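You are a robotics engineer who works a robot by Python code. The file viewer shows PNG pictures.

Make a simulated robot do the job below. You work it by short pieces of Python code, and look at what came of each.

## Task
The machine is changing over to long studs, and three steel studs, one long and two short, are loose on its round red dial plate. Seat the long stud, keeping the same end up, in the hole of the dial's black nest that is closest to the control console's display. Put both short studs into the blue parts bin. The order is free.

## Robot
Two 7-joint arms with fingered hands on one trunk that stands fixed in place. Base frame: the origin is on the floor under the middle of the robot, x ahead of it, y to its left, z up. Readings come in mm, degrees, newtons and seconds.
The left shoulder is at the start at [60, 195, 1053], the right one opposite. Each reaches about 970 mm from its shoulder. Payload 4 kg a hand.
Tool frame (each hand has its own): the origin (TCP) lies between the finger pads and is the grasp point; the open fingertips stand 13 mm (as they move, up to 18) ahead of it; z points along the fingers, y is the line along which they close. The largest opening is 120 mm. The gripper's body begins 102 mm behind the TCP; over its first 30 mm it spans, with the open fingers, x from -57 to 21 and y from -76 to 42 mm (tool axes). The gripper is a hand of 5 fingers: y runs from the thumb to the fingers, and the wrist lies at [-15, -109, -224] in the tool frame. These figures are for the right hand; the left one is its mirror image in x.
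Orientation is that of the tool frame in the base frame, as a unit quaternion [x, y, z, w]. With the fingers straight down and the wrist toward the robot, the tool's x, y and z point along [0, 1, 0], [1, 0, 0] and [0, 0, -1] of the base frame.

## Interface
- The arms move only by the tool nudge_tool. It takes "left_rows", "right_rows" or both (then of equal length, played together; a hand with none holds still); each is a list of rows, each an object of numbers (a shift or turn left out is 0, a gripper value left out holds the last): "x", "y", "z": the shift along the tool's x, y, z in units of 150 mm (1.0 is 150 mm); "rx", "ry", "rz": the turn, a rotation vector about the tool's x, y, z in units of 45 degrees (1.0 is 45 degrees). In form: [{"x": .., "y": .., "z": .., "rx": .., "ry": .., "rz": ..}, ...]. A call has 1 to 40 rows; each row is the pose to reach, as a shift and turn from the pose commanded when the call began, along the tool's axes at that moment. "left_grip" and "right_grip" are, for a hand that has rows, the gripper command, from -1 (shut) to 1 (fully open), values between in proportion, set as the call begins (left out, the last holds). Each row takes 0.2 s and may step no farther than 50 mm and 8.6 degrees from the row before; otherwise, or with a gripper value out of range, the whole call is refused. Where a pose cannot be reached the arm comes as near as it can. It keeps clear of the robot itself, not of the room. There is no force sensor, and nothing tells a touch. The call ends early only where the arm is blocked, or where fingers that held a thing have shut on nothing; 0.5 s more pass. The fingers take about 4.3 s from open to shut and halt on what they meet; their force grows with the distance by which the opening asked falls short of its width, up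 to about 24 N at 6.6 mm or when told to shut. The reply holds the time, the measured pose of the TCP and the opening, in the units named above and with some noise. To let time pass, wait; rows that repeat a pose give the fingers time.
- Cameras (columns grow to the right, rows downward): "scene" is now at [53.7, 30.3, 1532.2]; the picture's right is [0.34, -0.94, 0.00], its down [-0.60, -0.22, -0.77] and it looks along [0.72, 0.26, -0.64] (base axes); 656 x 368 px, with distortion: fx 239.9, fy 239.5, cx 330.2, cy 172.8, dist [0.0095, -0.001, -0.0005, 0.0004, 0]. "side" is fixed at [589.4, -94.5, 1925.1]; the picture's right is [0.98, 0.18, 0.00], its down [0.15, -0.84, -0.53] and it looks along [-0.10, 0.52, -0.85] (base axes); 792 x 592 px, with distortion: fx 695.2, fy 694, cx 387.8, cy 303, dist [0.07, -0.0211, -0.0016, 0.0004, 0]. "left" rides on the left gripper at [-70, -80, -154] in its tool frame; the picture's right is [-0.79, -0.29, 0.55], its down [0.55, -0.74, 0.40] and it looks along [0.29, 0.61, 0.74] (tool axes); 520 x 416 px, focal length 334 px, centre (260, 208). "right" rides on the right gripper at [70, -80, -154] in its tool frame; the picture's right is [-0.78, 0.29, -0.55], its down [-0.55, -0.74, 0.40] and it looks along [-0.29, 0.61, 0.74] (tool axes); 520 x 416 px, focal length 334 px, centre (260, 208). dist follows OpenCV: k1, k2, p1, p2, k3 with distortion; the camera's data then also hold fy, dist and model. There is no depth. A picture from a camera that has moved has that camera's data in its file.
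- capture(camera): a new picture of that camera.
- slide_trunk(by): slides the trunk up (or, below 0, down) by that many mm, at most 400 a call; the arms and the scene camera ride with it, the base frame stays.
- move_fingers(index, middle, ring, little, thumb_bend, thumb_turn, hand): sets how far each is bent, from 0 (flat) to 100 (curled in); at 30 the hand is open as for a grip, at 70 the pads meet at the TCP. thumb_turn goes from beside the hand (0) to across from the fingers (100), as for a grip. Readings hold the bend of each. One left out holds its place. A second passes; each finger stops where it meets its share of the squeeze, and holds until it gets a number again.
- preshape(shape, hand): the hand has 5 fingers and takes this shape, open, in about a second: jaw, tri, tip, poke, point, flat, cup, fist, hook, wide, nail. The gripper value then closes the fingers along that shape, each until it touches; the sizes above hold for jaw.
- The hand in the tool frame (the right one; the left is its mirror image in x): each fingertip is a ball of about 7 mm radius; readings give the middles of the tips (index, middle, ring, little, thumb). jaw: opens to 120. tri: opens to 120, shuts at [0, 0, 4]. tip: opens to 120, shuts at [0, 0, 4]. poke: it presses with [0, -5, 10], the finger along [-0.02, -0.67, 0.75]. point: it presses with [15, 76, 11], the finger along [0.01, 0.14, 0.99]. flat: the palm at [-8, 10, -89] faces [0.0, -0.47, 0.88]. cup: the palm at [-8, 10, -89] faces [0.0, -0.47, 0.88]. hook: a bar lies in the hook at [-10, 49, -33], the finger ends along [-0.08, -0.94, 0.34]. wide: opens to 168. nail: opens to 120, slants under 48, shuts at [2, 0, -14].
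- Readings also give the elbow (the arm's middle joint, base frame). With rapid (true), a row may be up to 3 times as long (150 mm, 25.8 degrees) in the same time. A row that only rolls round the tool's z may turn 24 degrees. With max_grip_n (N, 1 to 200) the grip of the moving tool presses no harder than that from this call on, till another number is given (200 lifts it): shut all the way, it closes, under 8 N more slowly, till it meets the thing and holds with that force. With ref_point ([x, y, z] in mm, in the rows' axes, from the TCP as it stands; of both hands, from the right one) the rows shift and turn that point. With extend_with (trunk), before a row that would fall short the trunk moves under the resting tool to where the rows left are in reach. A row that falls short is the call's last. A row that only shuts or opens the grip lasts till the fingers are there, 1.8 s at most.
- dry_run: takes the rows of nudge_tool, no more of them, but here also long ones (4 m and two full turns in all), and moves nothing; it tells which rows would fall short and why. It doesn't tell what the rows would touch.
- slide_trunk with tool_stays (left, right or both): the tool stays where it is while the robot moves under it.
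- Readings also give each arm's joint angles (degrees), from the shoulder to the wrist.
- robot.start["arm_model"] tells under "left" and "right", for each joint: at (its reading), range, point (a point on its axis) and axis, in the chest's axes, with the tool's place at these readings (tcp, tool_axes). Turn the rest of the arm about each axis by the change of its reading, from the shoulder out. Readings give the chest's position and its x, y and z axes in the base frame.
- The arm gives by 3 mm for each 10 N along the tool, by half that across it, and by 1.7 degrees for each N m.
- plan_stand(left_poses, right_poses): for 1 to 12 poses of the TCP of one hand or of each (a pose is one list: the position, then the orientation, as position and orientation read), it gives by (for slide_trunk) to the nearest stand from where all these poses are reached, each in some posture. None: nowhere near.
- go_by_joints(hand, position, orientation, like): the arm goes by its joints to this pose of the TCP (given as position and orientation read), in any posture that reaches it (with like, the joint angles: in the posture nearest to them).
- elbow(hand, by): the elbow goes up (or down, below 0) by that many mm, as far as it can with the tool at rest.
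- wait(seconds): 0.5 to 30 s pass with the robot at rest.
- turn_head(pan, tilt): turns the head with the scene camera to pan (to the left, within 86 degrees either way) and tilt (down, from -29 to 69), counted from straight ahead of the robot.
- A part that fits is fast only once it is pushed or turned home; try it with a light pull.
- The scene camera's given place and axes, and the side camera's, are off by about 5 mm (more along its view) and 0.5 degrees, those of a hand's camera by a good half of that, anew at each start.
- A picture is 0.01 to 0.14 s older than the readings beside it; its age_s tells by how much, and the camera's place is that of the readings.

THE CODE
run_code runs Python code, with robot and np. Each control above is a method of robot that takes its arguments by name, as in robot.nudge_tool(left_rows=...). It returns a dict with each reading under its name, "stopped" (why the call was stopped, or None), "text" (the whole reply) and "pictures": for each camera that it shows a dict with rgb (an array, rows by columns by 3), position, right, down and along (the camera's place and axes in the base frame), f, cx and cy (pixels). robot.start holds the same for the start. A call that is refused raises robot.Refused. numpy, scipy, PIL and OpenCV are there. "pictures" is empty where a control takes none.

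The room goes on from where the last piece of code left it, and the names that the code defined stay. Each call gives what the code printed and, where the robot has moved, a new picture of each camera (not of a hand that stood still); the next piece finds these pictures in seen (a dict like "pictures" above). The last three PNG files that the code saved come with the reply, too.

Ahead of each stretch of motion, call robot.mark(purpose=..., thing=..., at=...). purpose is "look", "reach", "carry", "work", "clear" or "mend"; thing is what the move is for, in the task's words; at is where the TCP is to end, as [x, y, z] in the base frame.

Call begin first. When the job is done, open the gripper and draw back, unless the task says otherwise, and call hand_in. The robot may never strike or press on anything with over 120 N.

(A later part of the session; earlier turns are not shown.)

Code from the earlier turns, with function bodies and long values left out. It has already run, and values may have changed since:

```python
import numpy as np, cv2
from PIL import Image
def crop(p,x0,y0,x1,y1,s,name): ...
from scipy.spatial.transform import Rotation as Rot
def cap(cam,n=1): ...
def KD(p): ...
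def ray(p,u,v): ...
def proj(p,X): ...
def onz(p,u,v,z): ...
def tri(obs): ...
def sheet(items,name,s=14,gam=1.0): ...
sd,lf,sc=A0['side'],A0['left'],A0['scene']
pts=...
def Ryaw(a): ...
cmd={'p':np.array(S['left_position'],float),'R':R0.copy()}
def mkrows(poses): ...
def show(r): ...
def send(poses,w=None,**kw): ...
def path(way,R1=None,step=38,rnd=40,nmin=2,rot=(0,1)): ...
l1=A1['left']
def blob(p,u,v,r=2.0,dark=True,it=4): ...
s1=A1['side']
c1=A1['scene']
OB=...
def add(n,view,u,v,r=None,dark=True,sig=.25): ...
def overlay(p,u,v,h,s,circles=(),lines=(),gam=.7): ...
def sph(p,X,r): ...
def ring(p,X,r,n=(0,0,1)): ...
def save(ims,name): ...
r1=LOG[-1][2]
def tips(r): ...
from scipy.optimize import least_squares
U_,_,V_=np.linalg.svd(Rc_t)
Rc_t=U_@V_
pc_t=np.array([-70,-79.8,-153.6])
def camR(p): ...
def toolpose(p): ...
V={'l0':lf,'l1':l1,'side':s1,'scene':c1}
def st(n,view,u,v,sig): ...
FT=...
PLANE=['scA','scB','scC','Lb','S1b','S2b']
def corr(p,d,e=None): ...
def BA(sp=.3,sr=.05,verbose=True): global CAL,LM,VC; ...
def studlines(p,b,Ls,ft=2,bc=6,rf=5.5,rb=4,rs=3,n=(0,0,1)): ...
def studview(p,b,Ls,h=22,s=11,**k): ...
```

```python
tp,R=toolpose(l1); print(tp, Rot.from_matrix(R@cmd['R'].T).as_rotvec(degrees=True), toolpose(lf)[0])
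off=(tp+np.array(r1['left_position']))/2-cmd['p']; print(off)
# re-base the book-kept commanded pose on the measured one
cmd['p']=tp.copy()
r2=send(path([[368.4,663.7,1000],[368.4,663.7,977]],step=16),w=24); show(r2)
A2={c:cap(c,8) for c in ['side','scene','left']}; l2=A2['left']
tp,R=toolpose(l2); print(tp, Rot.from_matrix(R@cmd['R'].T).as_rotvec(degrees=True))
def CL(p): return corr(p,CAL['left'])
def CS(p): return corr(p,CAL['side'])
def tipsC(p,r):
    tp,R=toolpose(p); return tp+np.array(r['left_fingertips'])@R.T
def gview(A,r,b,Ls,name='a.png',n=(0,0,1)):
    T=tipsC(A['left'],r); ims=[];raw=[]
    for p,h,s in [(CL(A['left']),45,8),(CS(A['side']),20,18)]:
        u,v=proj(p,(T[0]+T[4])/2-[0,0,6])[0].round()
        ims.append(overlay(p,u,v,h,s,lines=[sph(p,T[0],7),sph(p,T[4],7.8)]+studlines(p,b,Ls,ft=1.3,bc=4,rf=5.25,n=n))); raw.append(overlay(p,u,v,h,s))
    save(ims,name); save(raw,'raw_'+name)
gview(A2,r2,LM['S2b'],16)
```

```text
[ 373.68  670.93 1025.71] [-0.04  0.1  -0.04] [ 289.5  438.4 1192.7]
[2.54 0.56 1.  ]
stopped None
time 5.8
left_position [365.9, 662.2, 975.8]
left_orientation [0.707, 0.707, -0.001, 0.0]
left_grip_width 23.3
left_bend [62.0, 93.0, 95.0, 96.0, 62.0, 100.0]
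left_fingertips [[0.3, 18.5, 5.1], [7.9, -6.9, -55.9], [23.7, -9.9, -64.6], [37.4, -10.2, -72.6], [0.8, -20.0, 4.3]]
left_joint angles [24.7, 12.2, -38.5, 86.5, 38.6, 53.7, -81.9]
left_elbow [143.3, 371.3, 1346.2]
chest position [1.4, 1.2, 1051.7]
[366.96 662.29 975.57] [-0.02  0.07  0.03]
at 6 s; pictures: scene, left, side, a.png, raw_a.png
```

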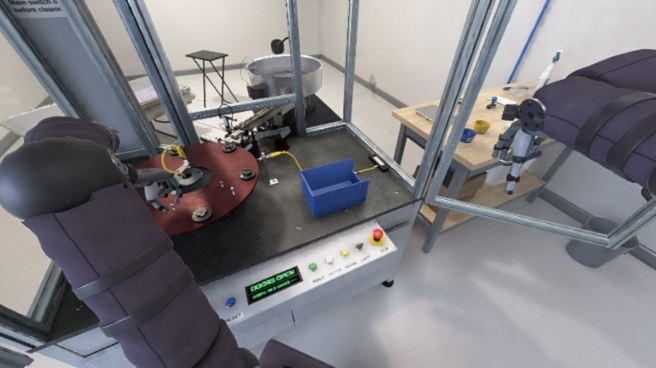

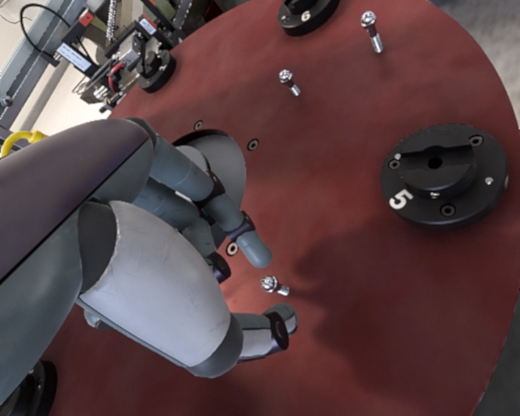

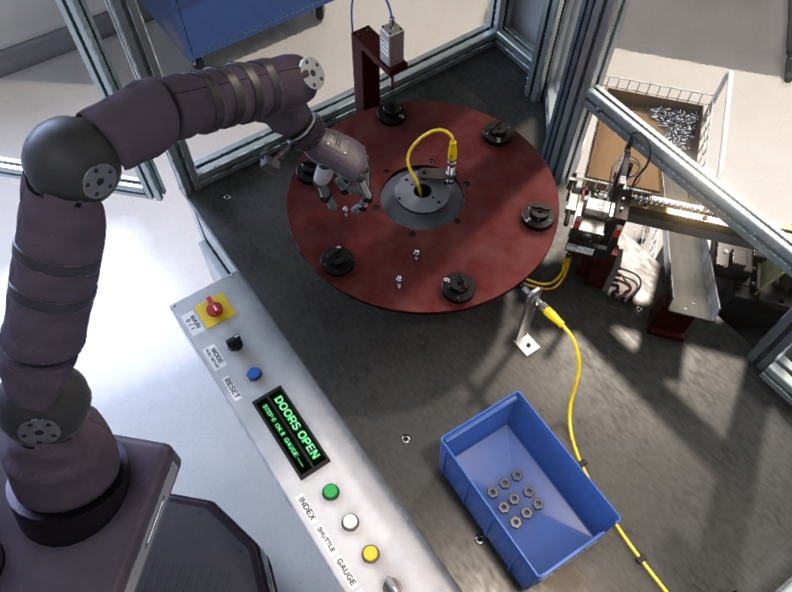

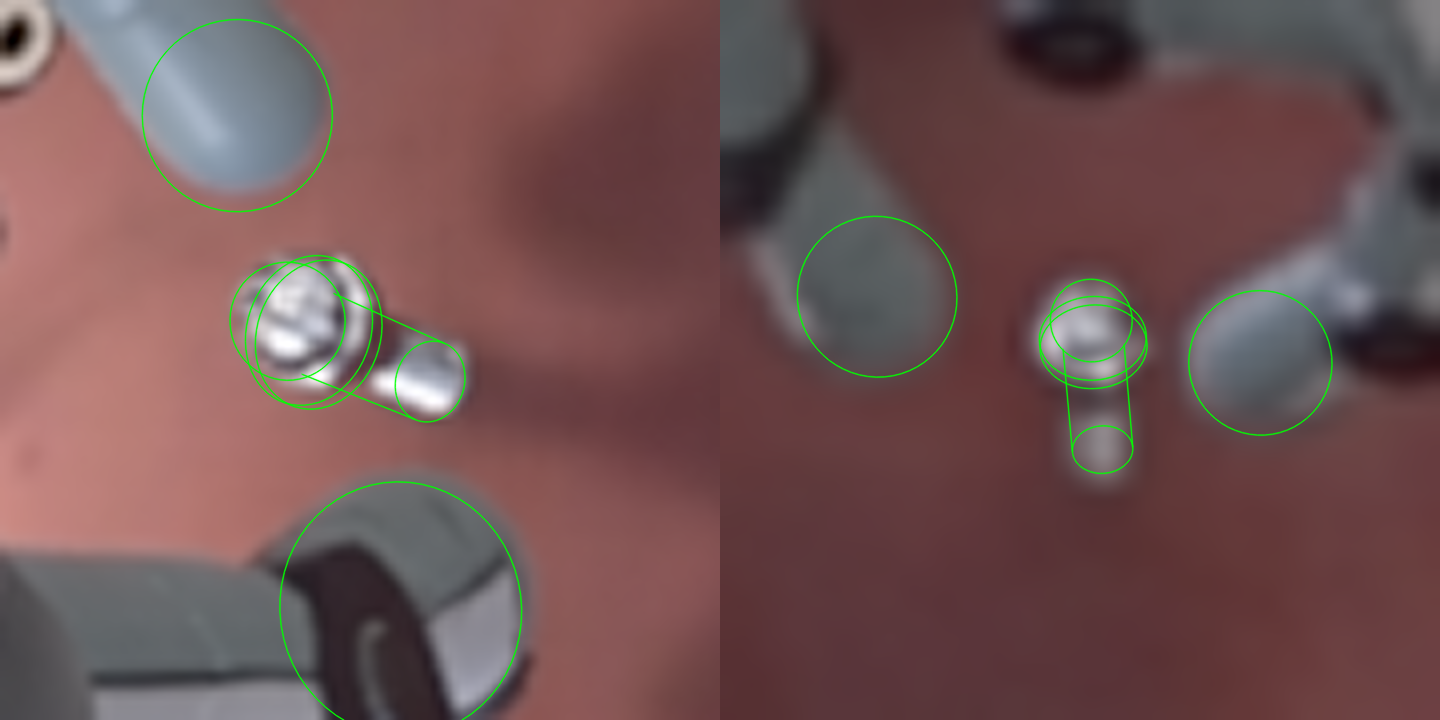

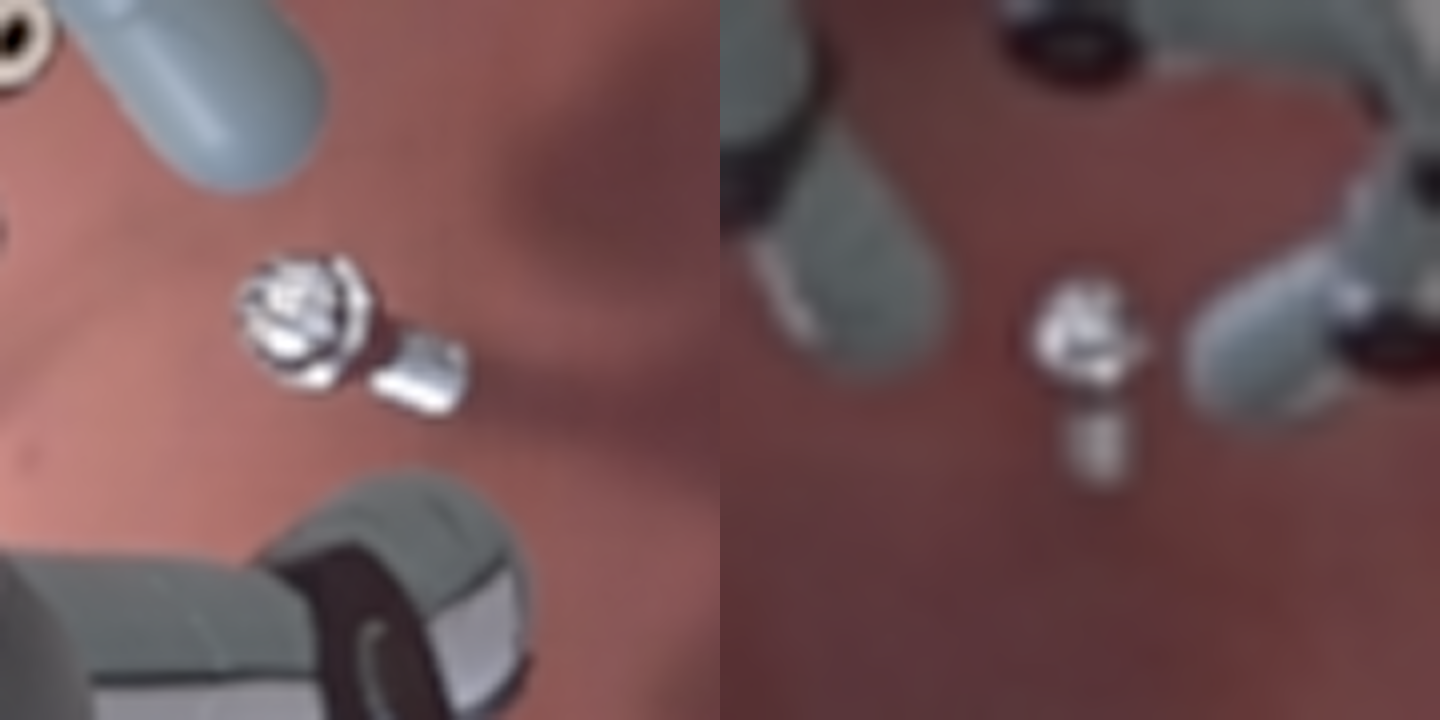

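```python
def autoadd(key,p,items):
    V[key]=p; q=CL(p)
    for n,r,dark in items:
        u,v=proj(q,LM[n])[0]; print(n,np.round([u,v],2),add(n,key,u,v,r,dark))
autoadd('l2',l2,[('hole',10,True),('scB',3,True),('scC',2.2,True),('nsA',3.5,True),('nsB',3.5,True),('pinA',5,False)])
print(add('scA','l2',232.4,248.6,3.2))
BA(verbose=True)
q=VC['l2']
save([studview(q,LM[n],L,h=26,s=10,ft=1.3,bc=3,rf=5.25) for n,L in [('S2b',16),('S1b',16),('Lb',24)]],'a.png')
save([overlay(q,*proj(q,LM[n]+[0,0,L*.65])[0].round(),26,10,gam=.9) for n,L in [('S2b',16),('S1b',16),('Lb',24)]],'b.png')
save([overlay(q,440,170,65,8,gam=.5,lines=[ring(q,LM['hole'],3.2)])],'c.png')
```

```text
hole [434.57 163.05] (434.94, 162.18)
scB [252.31 144.94] (253.32, 145.41)
scC [197.75 125.15] (198.64, 125.58)
nsA [475.45 141.5 ] (475.6, 141.5)
nsB [447.71 211.02] (447.74, 210.8)
pinA [487.5  184.16] (489.21, 182.47)
(232.72, 248.75)
cost 22.8494951585515 52 {'left': array([ 2.94, -0.01,  0.44,  0.06, -0.04,  0.34]), 'side': array([ 1.78, -3.98, -5.14, -0.32, -0.3 , -0.09]), 'z': np.float64(951.1710096810478)} [0.51 0.56 1.07 0.12 0.14 0.18 3.33 3.49 4.05 0.17 0.16 0.19] 0.9486682851753352
[[ 0.01 -0.04 -0.07 -0.02  0.01 -0.02]
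 [ 0.19 -0.07 -0.24 -0.01  0.01  0.02]
 [-0.21  0.1   0.31  0.04 -0.03 -0.01]]
hole [377.26 557.96 970.23] [0.59 0.65 0.9 ]
scA [417.49 690.22 951.14] [0.55 0.62 0.96]
scB [491.9  644.07 951.13] [0.73 0.67 0.96]
scC [565.23 686.68 951.14] [0.94 0.82 0.98]
pinA [358.21 545.33 961.53] [0.64 0.7  1.01]
nsA [380.29 536.05 960.96] [0.69 0.72 1.04]
nsB [356.72 566.53 960.99] [0.64 0.64 1.13]
Lb [489.51 529.71 951.2 ] [0.89 0.89 0.98]
S1b [508.57 592.38 951.28] [0.91 0.88 0.98]
S2b [368.54 663.61 951.14] [0.62 0.76 0.99]
green [430.23 221.58 775.51] [1.8  1.58 2.57]
blue [242.25 408.85 776.5 ] [1.32 1.38 3.14]
screw [539.15 324.72 801.36] [1.57 1.36 2.16]
binA [702.62 386.68 928.69] [1.77 1.44 2.03]
nut1 [747.68 235.79 814.75] [2.15 1.76 2.39]
nut2 [726.13 253.65 815.31] [2.06 1.69 2.33]
p6a [588.26 520.15 964.04] [1.17 1.05 1.21]
n6 [565.74 550.96 963.52] [1.09 0.96 1.17]
br [727.25 538.06 811.73] [1.7  1.37 2.19]
[('scA', 'side', [np.float64(-0.17), np.float64(0.7)]), ('Lb', 'l1', [np.float64(0.57), np.float64(0.53)]), ('S1b', 'side', [np.float64(0.59), np.float64(-0.33)]), ('S1b', 'l0', [np.float64(0.54), np.float64(0.03)]), ('S1b', 'l1', [np.float64(0.57), np.float64(0.53)]), ('S2b', 'side', [np.float64(0.28), np.float64(-0.59)]), ('S2b', 'l1', [np.float64(0.64), np.float64(-0.03)]), ('tip0', 'l1', [np.float64(0.3), np.float64(0.58)]), ('tip4', 'l1', [np.float64(0.2), np.float64(-0.87)]), ('tip4', 'side', [np.float64(0.0), np.float64(-0.51)])]
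at 6 s; pictures: a.png, b.png, c.png
```

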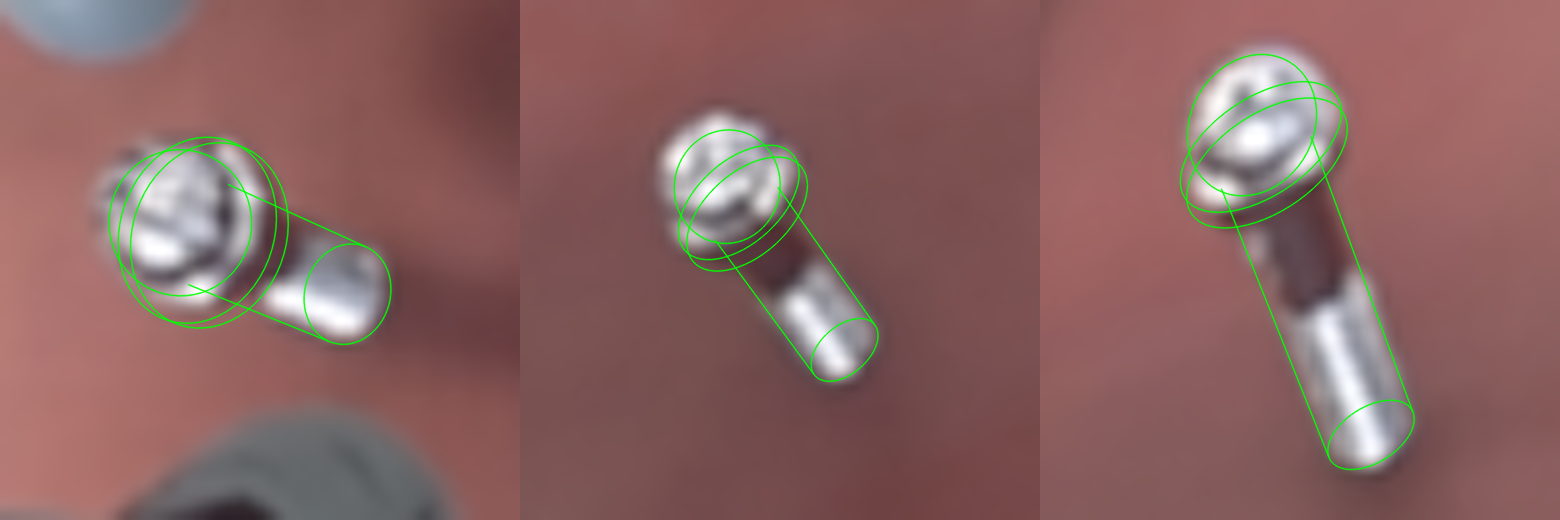

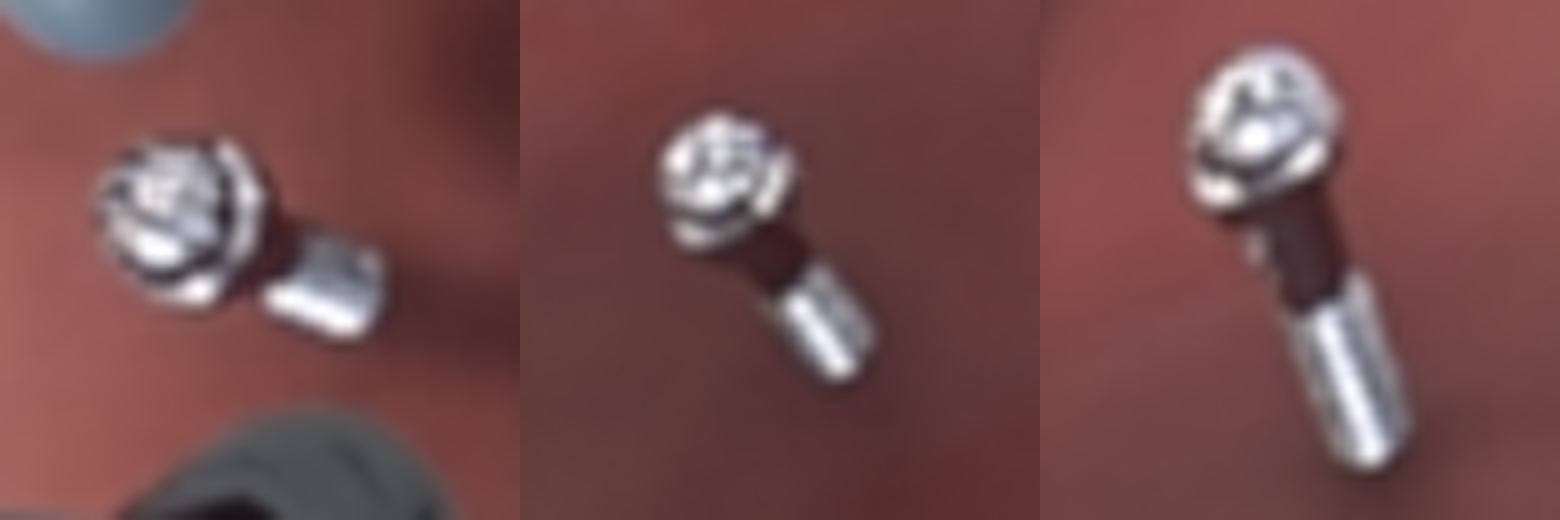

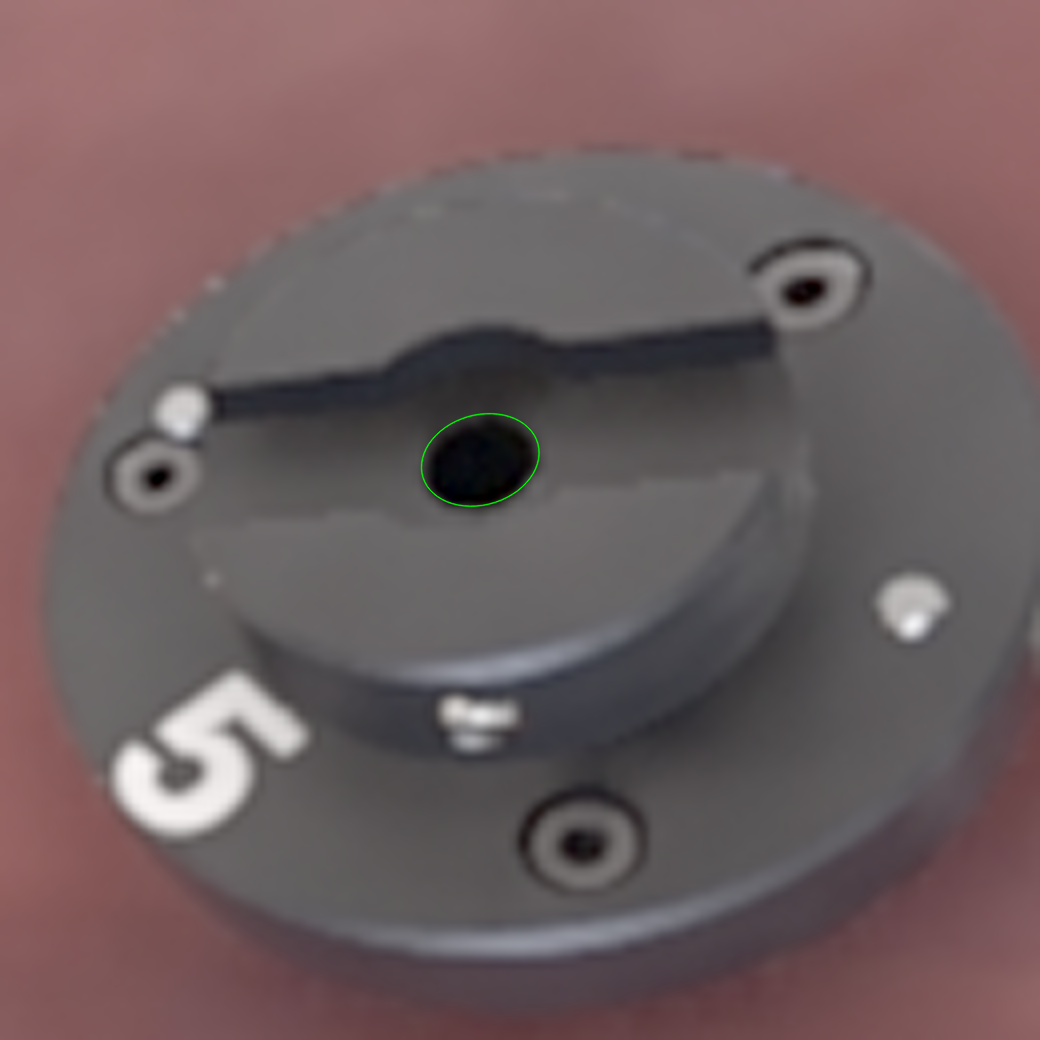

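```python
p=cmd['p']+[1.6,1.2,-0.4]
r3=send([(p,cmd['R'])]*4,w=0,max_grip_n=6); show(r3)
A3={c:cap(c,8) for c in ['side','left']}; l3=A3['left']
tp,R=toolpose(l3); print(cmd['p'],tp, Rot.from_matrix(R@cmd['R'].T).as_rotvec(degrees=True))
gview(A3,r3,LM['S2b'],16.5)
```

```text
stopped None
time 7.2
left_position [368.8, 663.3, 976.2]
left_orientation [0.707, 0.707, -0.001, 0.0]
left_grip_width 4.7
left_bend [68.0, 95.0, 98.0, 98.0, 68.0, 100.0]
left_fingertips [[0.4, 9.0, 5.2], [8.3, -6.9, -59.8], [23.7, -10.1, -71.0], [36.8, -9.7, -75.1], [0.1, -10.7, 3.6]]
left_joint angles [24.8, 12.5, -38.4, 86.3, 38.7, 53.8, -81.9]
left_elbow [144.9, 372.2, 1346.6]
chest position [1.4, 1.2, 1051.7]
[370.  664.9 976.6] [368.56 662.82 974.99] [ 0.02  0.17 -0.02]
at 7 s; pictures: scene, left, side, a.png, raw_a.png
```

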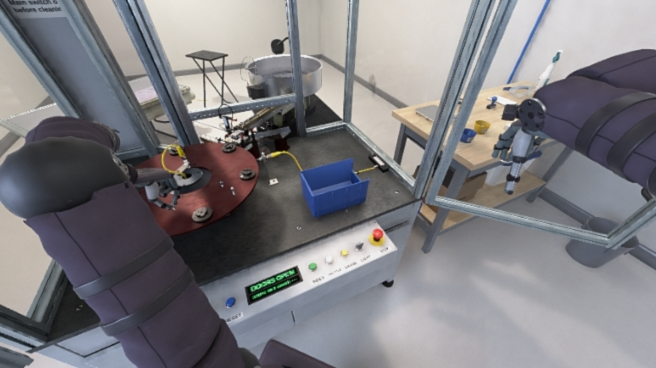

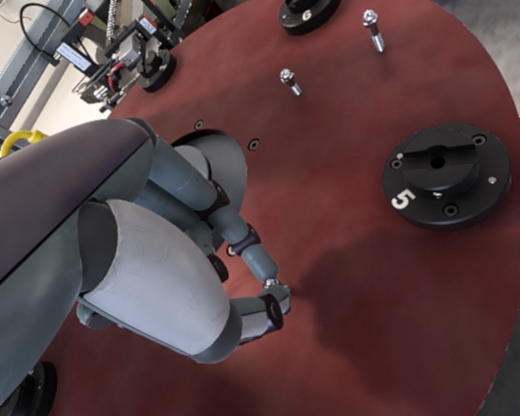

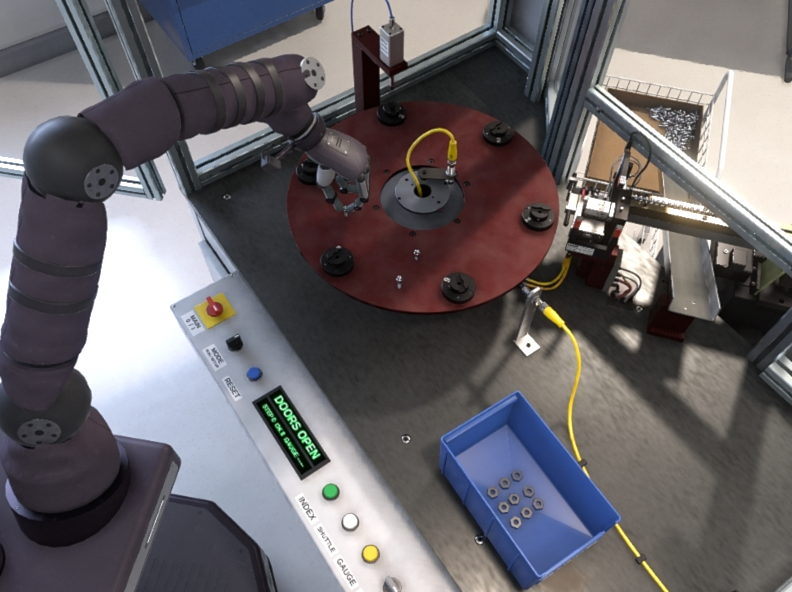

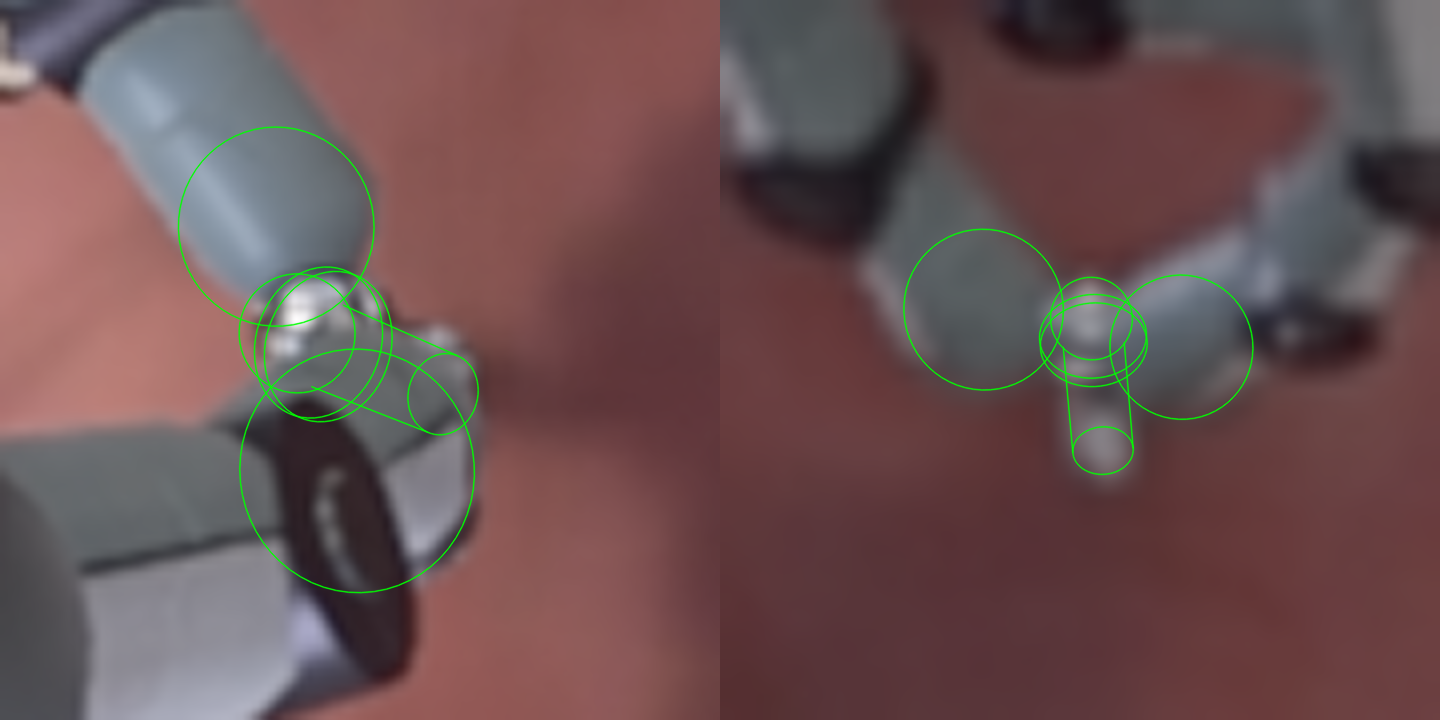

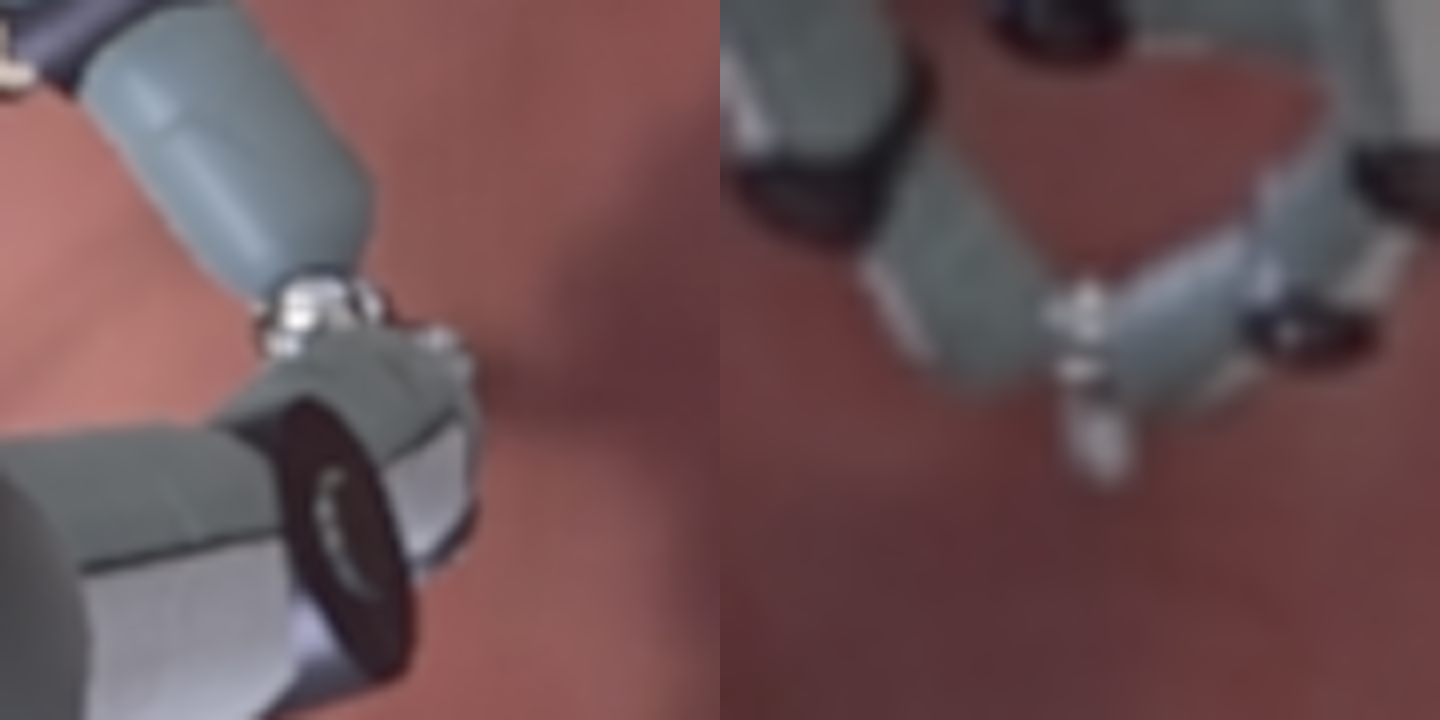

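```python
robot.mark(purpose='carry',thing='short stud',at=[700,285,845])
r4=send(path([cmd['p']+[0,0,45]],step=14)); show(r4)
A4={c:cap(c,8) for c in ['side','left','scene']}; l4=A4['left']
tp4,R=toolpose(l4); print(cmd['p'],tp4, Rot.from_matrix(R@cmd['R'].T).as_rotvec(degrees=True))
gview(A4,r4,LM['S2b']+tp4-tp,16.5)
q=VC['side']
for n,(u,v,z) in dict(b1=(420+107/5,380+292/5,928),b2=(420+487/5,380+57/5,928),b3=(420+1002/5,380+690/5,928),b4=(420+592/5,380+980/5,928),fl=(420+433/5,380+222/5,806)).items(): print(n,onz(q,u,v,z))
```

```text
stopped None
time 8.7
left_position [368.2, 664.2, 1019.0]
left_orientation [0.707, 0.707, -0.001, -0.001]
left_grip_width 4.1
left_bend [68.0, 100.0, 100.0, 100.0, 69.0, 100.0]
left_fingertips [[0.4, 9.0, 5.2], [7.5, -4.5, -69.9], [23.3, -5.7, -78.5], [37.2, -6.9, -83.6], [0.1, -10.7, 3.6]]
left_joint angles [22.2, 9.4, -38.7, 83.2, 33.5, 57.2, -75.7]
left_elbow [131.9, 362.7, 1355.7]
chest position [1.3, 1.2, 1051.7]
[ 370.   664.9 1021.6] [ 367.73  665.25 1020.29] [-0.    0.15 -0.04]
b1 [597.29 288.59 928.  ]
b2 [702.71 387.05 928.  ]
b3 [860.69 220.34 928.  ]
b4 [753.53 121.18 928.  ]
fl [703.63 380.66 806.  ]
at 9 s; pictures: scene, left, side, a.png, raw_a.png
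```

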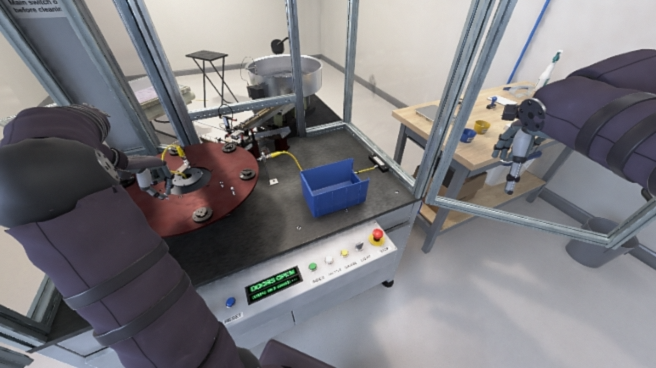

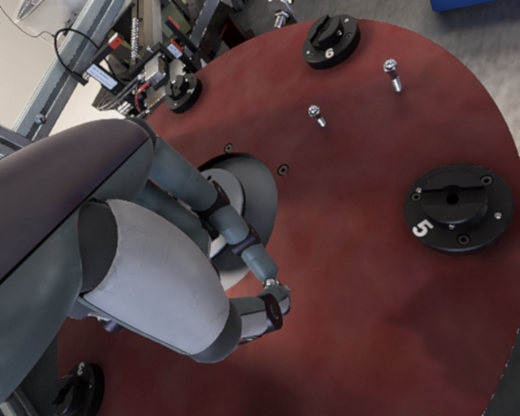

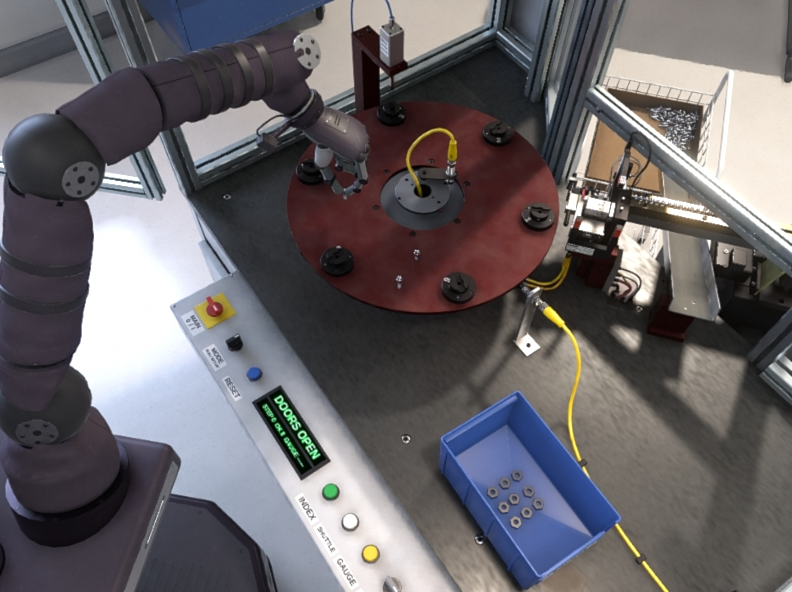

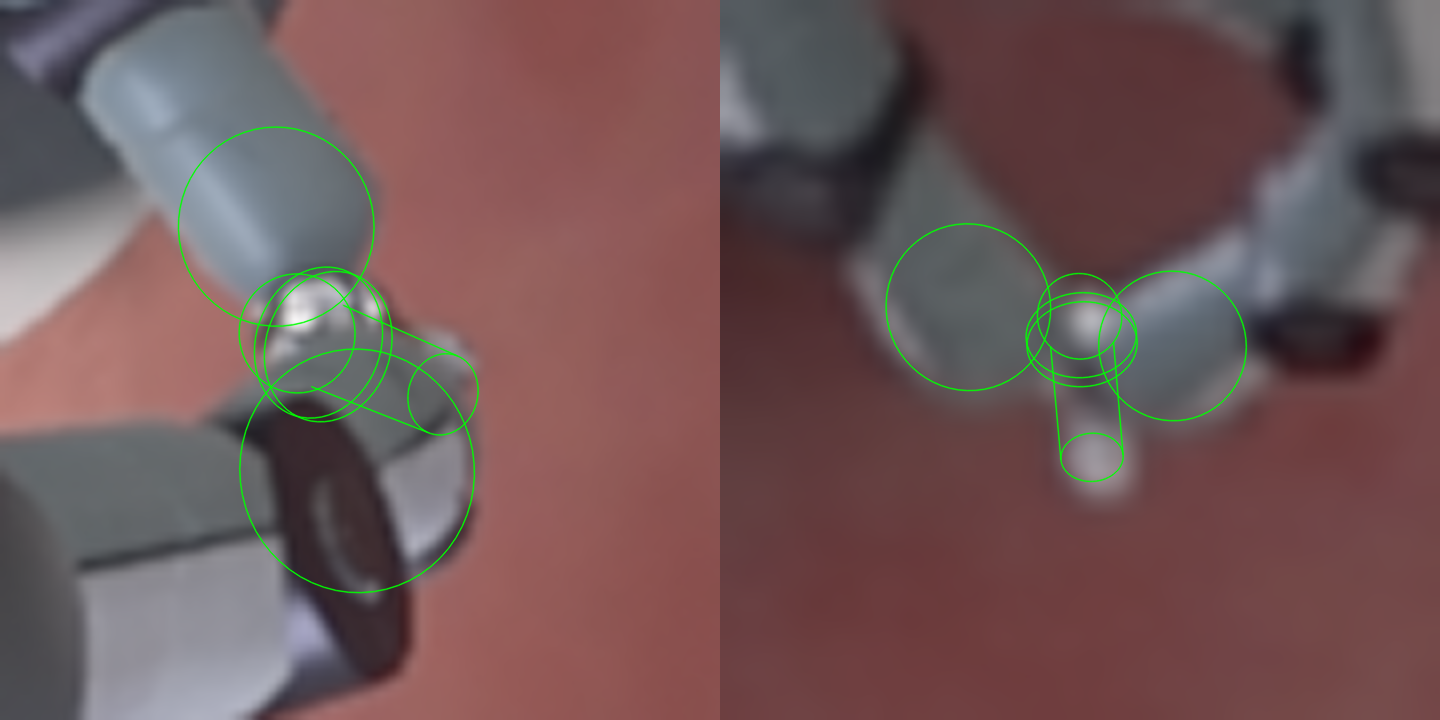

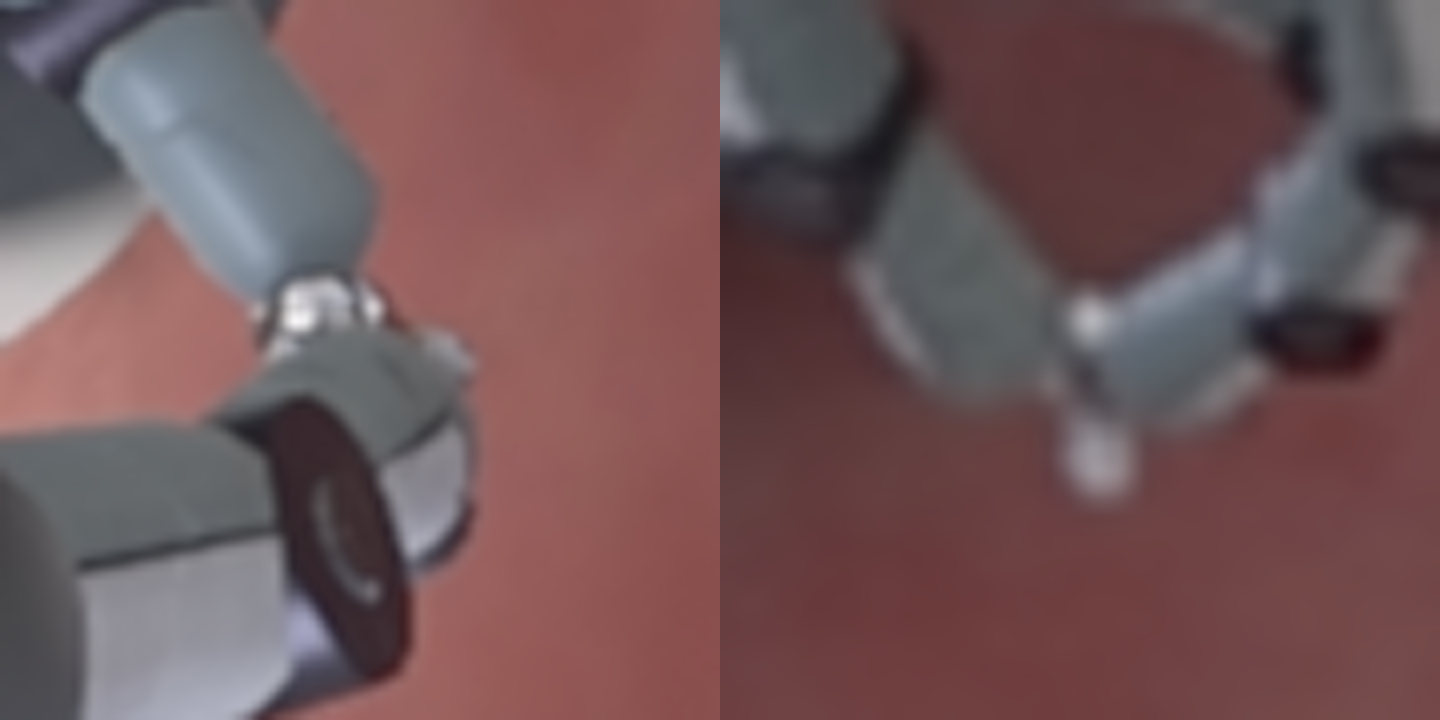

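```python
bc=np.array([728.6,254.3,0]); bu=np.array([.685,-.728,0]); bx=np.array([.728,.685,0])
print('front wall',tri([(VC['side'],420+922/5,380+760/5),(VC['l0'],280+432/6,188/6)]))
cmd['p']=cmd['p']+[-1.8,-0.8,-1.2]
d1=bc+52*bu+0*bx
ps=path([[440,585,1052],d1+[0,0,1030],d1+[0,0,837]],Ryaw(-46.7),step=42,rnd=85,rot=(0.1,.68))
print(len(ps)); print(np.array([p for p,R in ps]))
dr=robot.dry_run(left_rows=mkrows(ps)); print(dr['text'])
if 'every row is in reach' in dr['text']:
    r5=send(ps); show(r5)
    A5={c:cap(c,4) for c in ['side','left']}
    save([overlay(A5['left'],280,280,90,4),overlay(A5['side'],530,500,90,4)],'a.png')
```

```text
front wall (array([852.41, 211.64, 871.39]), [1.5, 1.5])
25
[[ 370.3   661.79 1021.32]
 [ 376.6   654.84 1024.1 ]
 [ 387.1   643.27 1028.72]
 [ 401.87  626.98 1034.79]
 [ 421.06  605.68 1040.98]
 [ 444.72  579.25 1046.05]
 [ 471.58  549.01 1048.6 ]
 [ 498.52  518.47 1048.03]
 [ 525.41  487.92 1046.2 ]
 [ 552.29  457.36 1044.38]
 [ 579.17  426.8  1042.56]
 [ 606.05  396.25 1040.73]
 [ 632.93  365.69 1038.91]
 [ 659.81  335.13 1037.08]
 [ 686.69  304.58 1035.26]
 [ 713.56  274.03 1033.22]
 [ 739.27  244.8  1022.19]
 [ 757.68  223.87  993.4 ]
 [ 764.03  216.66  954.32]
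 [ 764.22  216.44  918.48]
 [ 764.22  216.44  889.15]
 [ 764.22  216.44  866.33]
 [ 764.22  216.44  850.04]
 [ 764.22  216.44  840.26]
 [ 764.22  216.44  837.  ]]
every row is in reach
left fingertips at the last pose, as now bent (base frame): [[769.0, 210.0, 832.0], [766.0, 226.0, 907.0], [777.0, 237.0, 915.0], [786.0, 248.0, 921.0], [756.0, 224.0, 833.0]]
STOPPED time: 11.0
left_position: [538.3, 472.0, 1047.6]
left_orientation: [0.814, 0.581, -0.002, -0.003]
left_grip_width: 0.2
left_shape: tip
left_bend: [70.0, 95.0, 97.0, 98.0, 70.0, 100.0]
left_fingertips: [[0.1, 4.5, 4.8], [9.1, -6.8, -60.4], [24.3, -10.2, -70.7], [37.2, -9.9, -76.4], [0.4, -5.9, 3.6]]
left_joint angles: [1.0, 9.5, -25.4, 88.8, 17.0, 49.7, -57.4]
left_elbow: [152.2, 327.8, 1368.8]
right_position: [578.0, -194.3, 1191.2]
right_orientation: [0.707, 0.707, 0.0, 0.0]
right_grip_width: 119.8
right_shape: jaw
right_bend: [30.0, 30.0, 30.0, 30.0, 30.0, 97.0]
right_fingertips: [[6.3, 66.5, 5.0], [-11.5, 66.7, 4.7], [-27.6, 68.2, -0.3], [-43.0, 68.7, -18.1], [0.2, -66.2, 2.4]]
right_joint angles: [-20.5, 3.1, 1.8, 99.8, -37.5, 52.6, 32.3]
right_elbow: [111.9, -297.4, 1389.5]
left joints allow a turn about the tool's z of: [90.0, -20.0]
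trunk travel left (down, up): [-475.0, 115.0]
chest position: [2.0, 1.5, 1053.6]
chest axes: [[1.0, 0.0002, -0.0017], [-0.0002, 1.0, -0.0004], [0.0017, 0.0004, 1.0]]
head pan, tilt: [19.8, 39.7]
stopped in row 10 (left hand): the held thing left the tool; the commanded pose is now the measured one
stopped stopped in row 10 (left hand): the held thing left the tool; the commanded pose is now the measured one
time 11.0
left_position [538.3, 472.0, 1047.6]
left_orientation [0.814, 0.581, -0.002, -0.003]
left_grip_width 0.2
left_bend [70.0, 95.0, 97.0, 98.0, 70.0, 100.0]
left_fingertips [[0.1, 4.5, 4.8], [9.1, -6.8, -60.4], [24.3, -10.2, -70.7], [37.2, -9.9, -76.4], [0.4, -5.9, 3.6]]
left_joint angles [1.0, 9.5, -25.4, 88.8, 17.0, 49.7, -57.4]
left_elbow [152.2, 327.8, 1368.8]
chest position [2.0, 1.5, 1053.6]
at 11 s; pictures: scene, left, side, a.png
```

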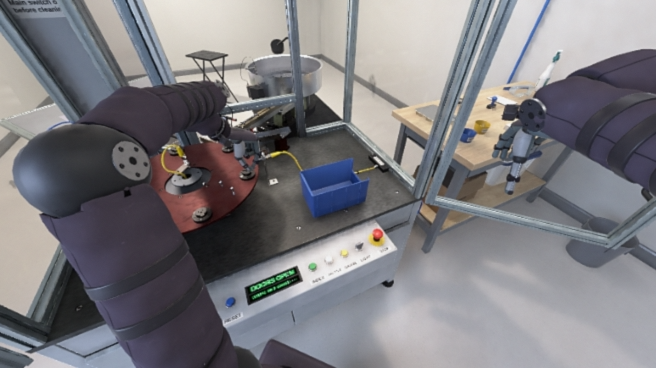

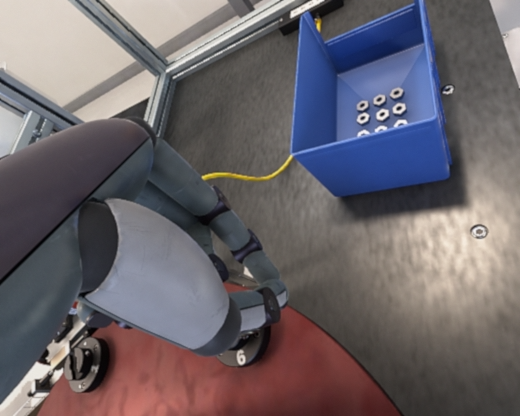

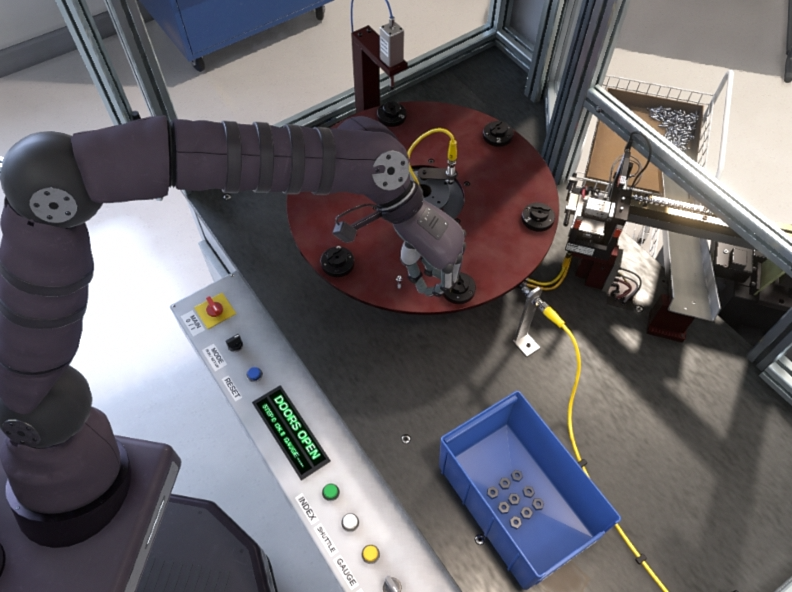

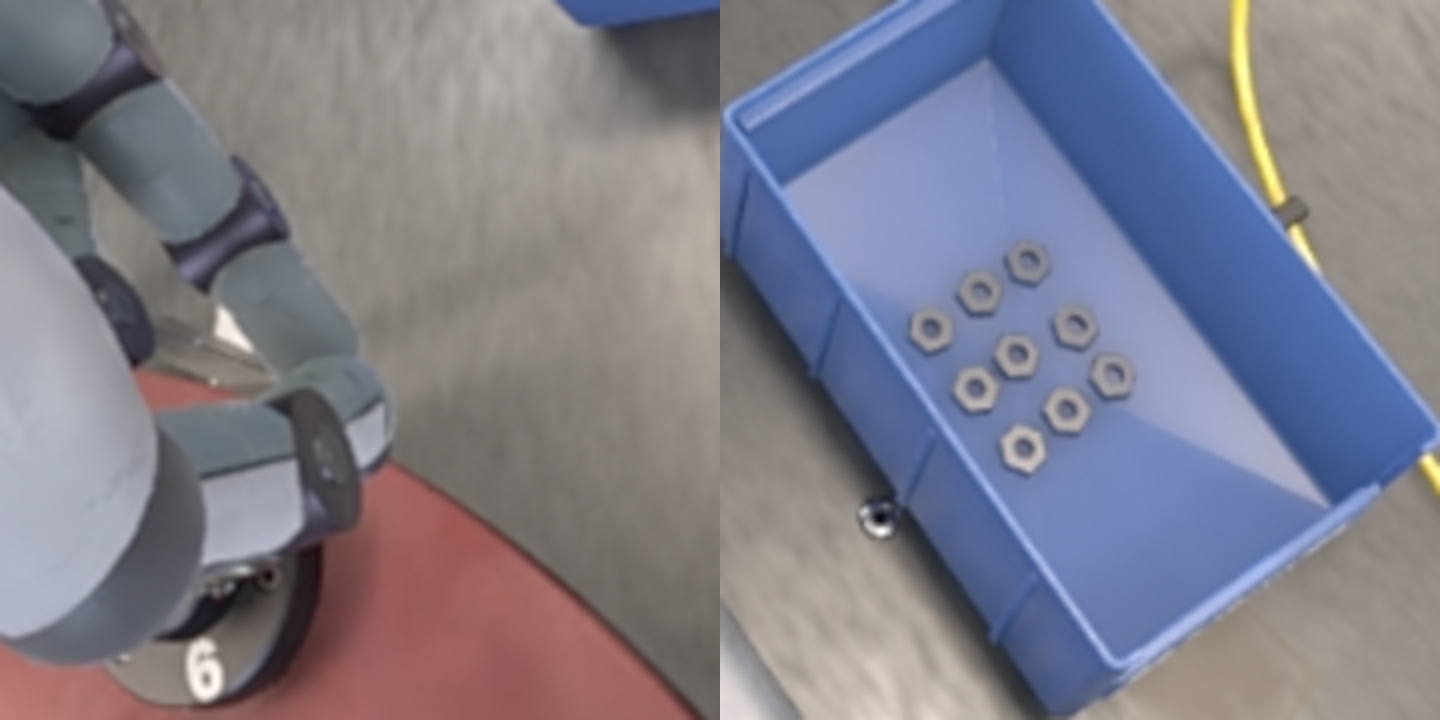

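```python
A5={c:cap(c,10) for c in ['side','left','scene','right']}
def diffim(a,b,s):
    x=a['rgbf'];y=b['rgbf']; k=np.median((x+5)/(y+5),axis=(0,1)); d=np.abs(x-y*k).max(2)
    return cv2.resize(np.clip(d*5,0,255).astype(np.uint8),None,fx=s,fy=s,interpolation=cv2.INTER_NEAREST)
Image.fromarray(diffim(A5['side'],sd,2)).save('a.png')
save([overlay(A5['scene'],215,190,50,8),overlay(A4['scene'],215,190,50,8)],'b.png')
save([overlay(A5['left'],243,340,35,10),overlay(A5['side'],425,280,50,7)],'c.png')
```

```text
at 11 s; pictures: a.png, b.png, c.png
```

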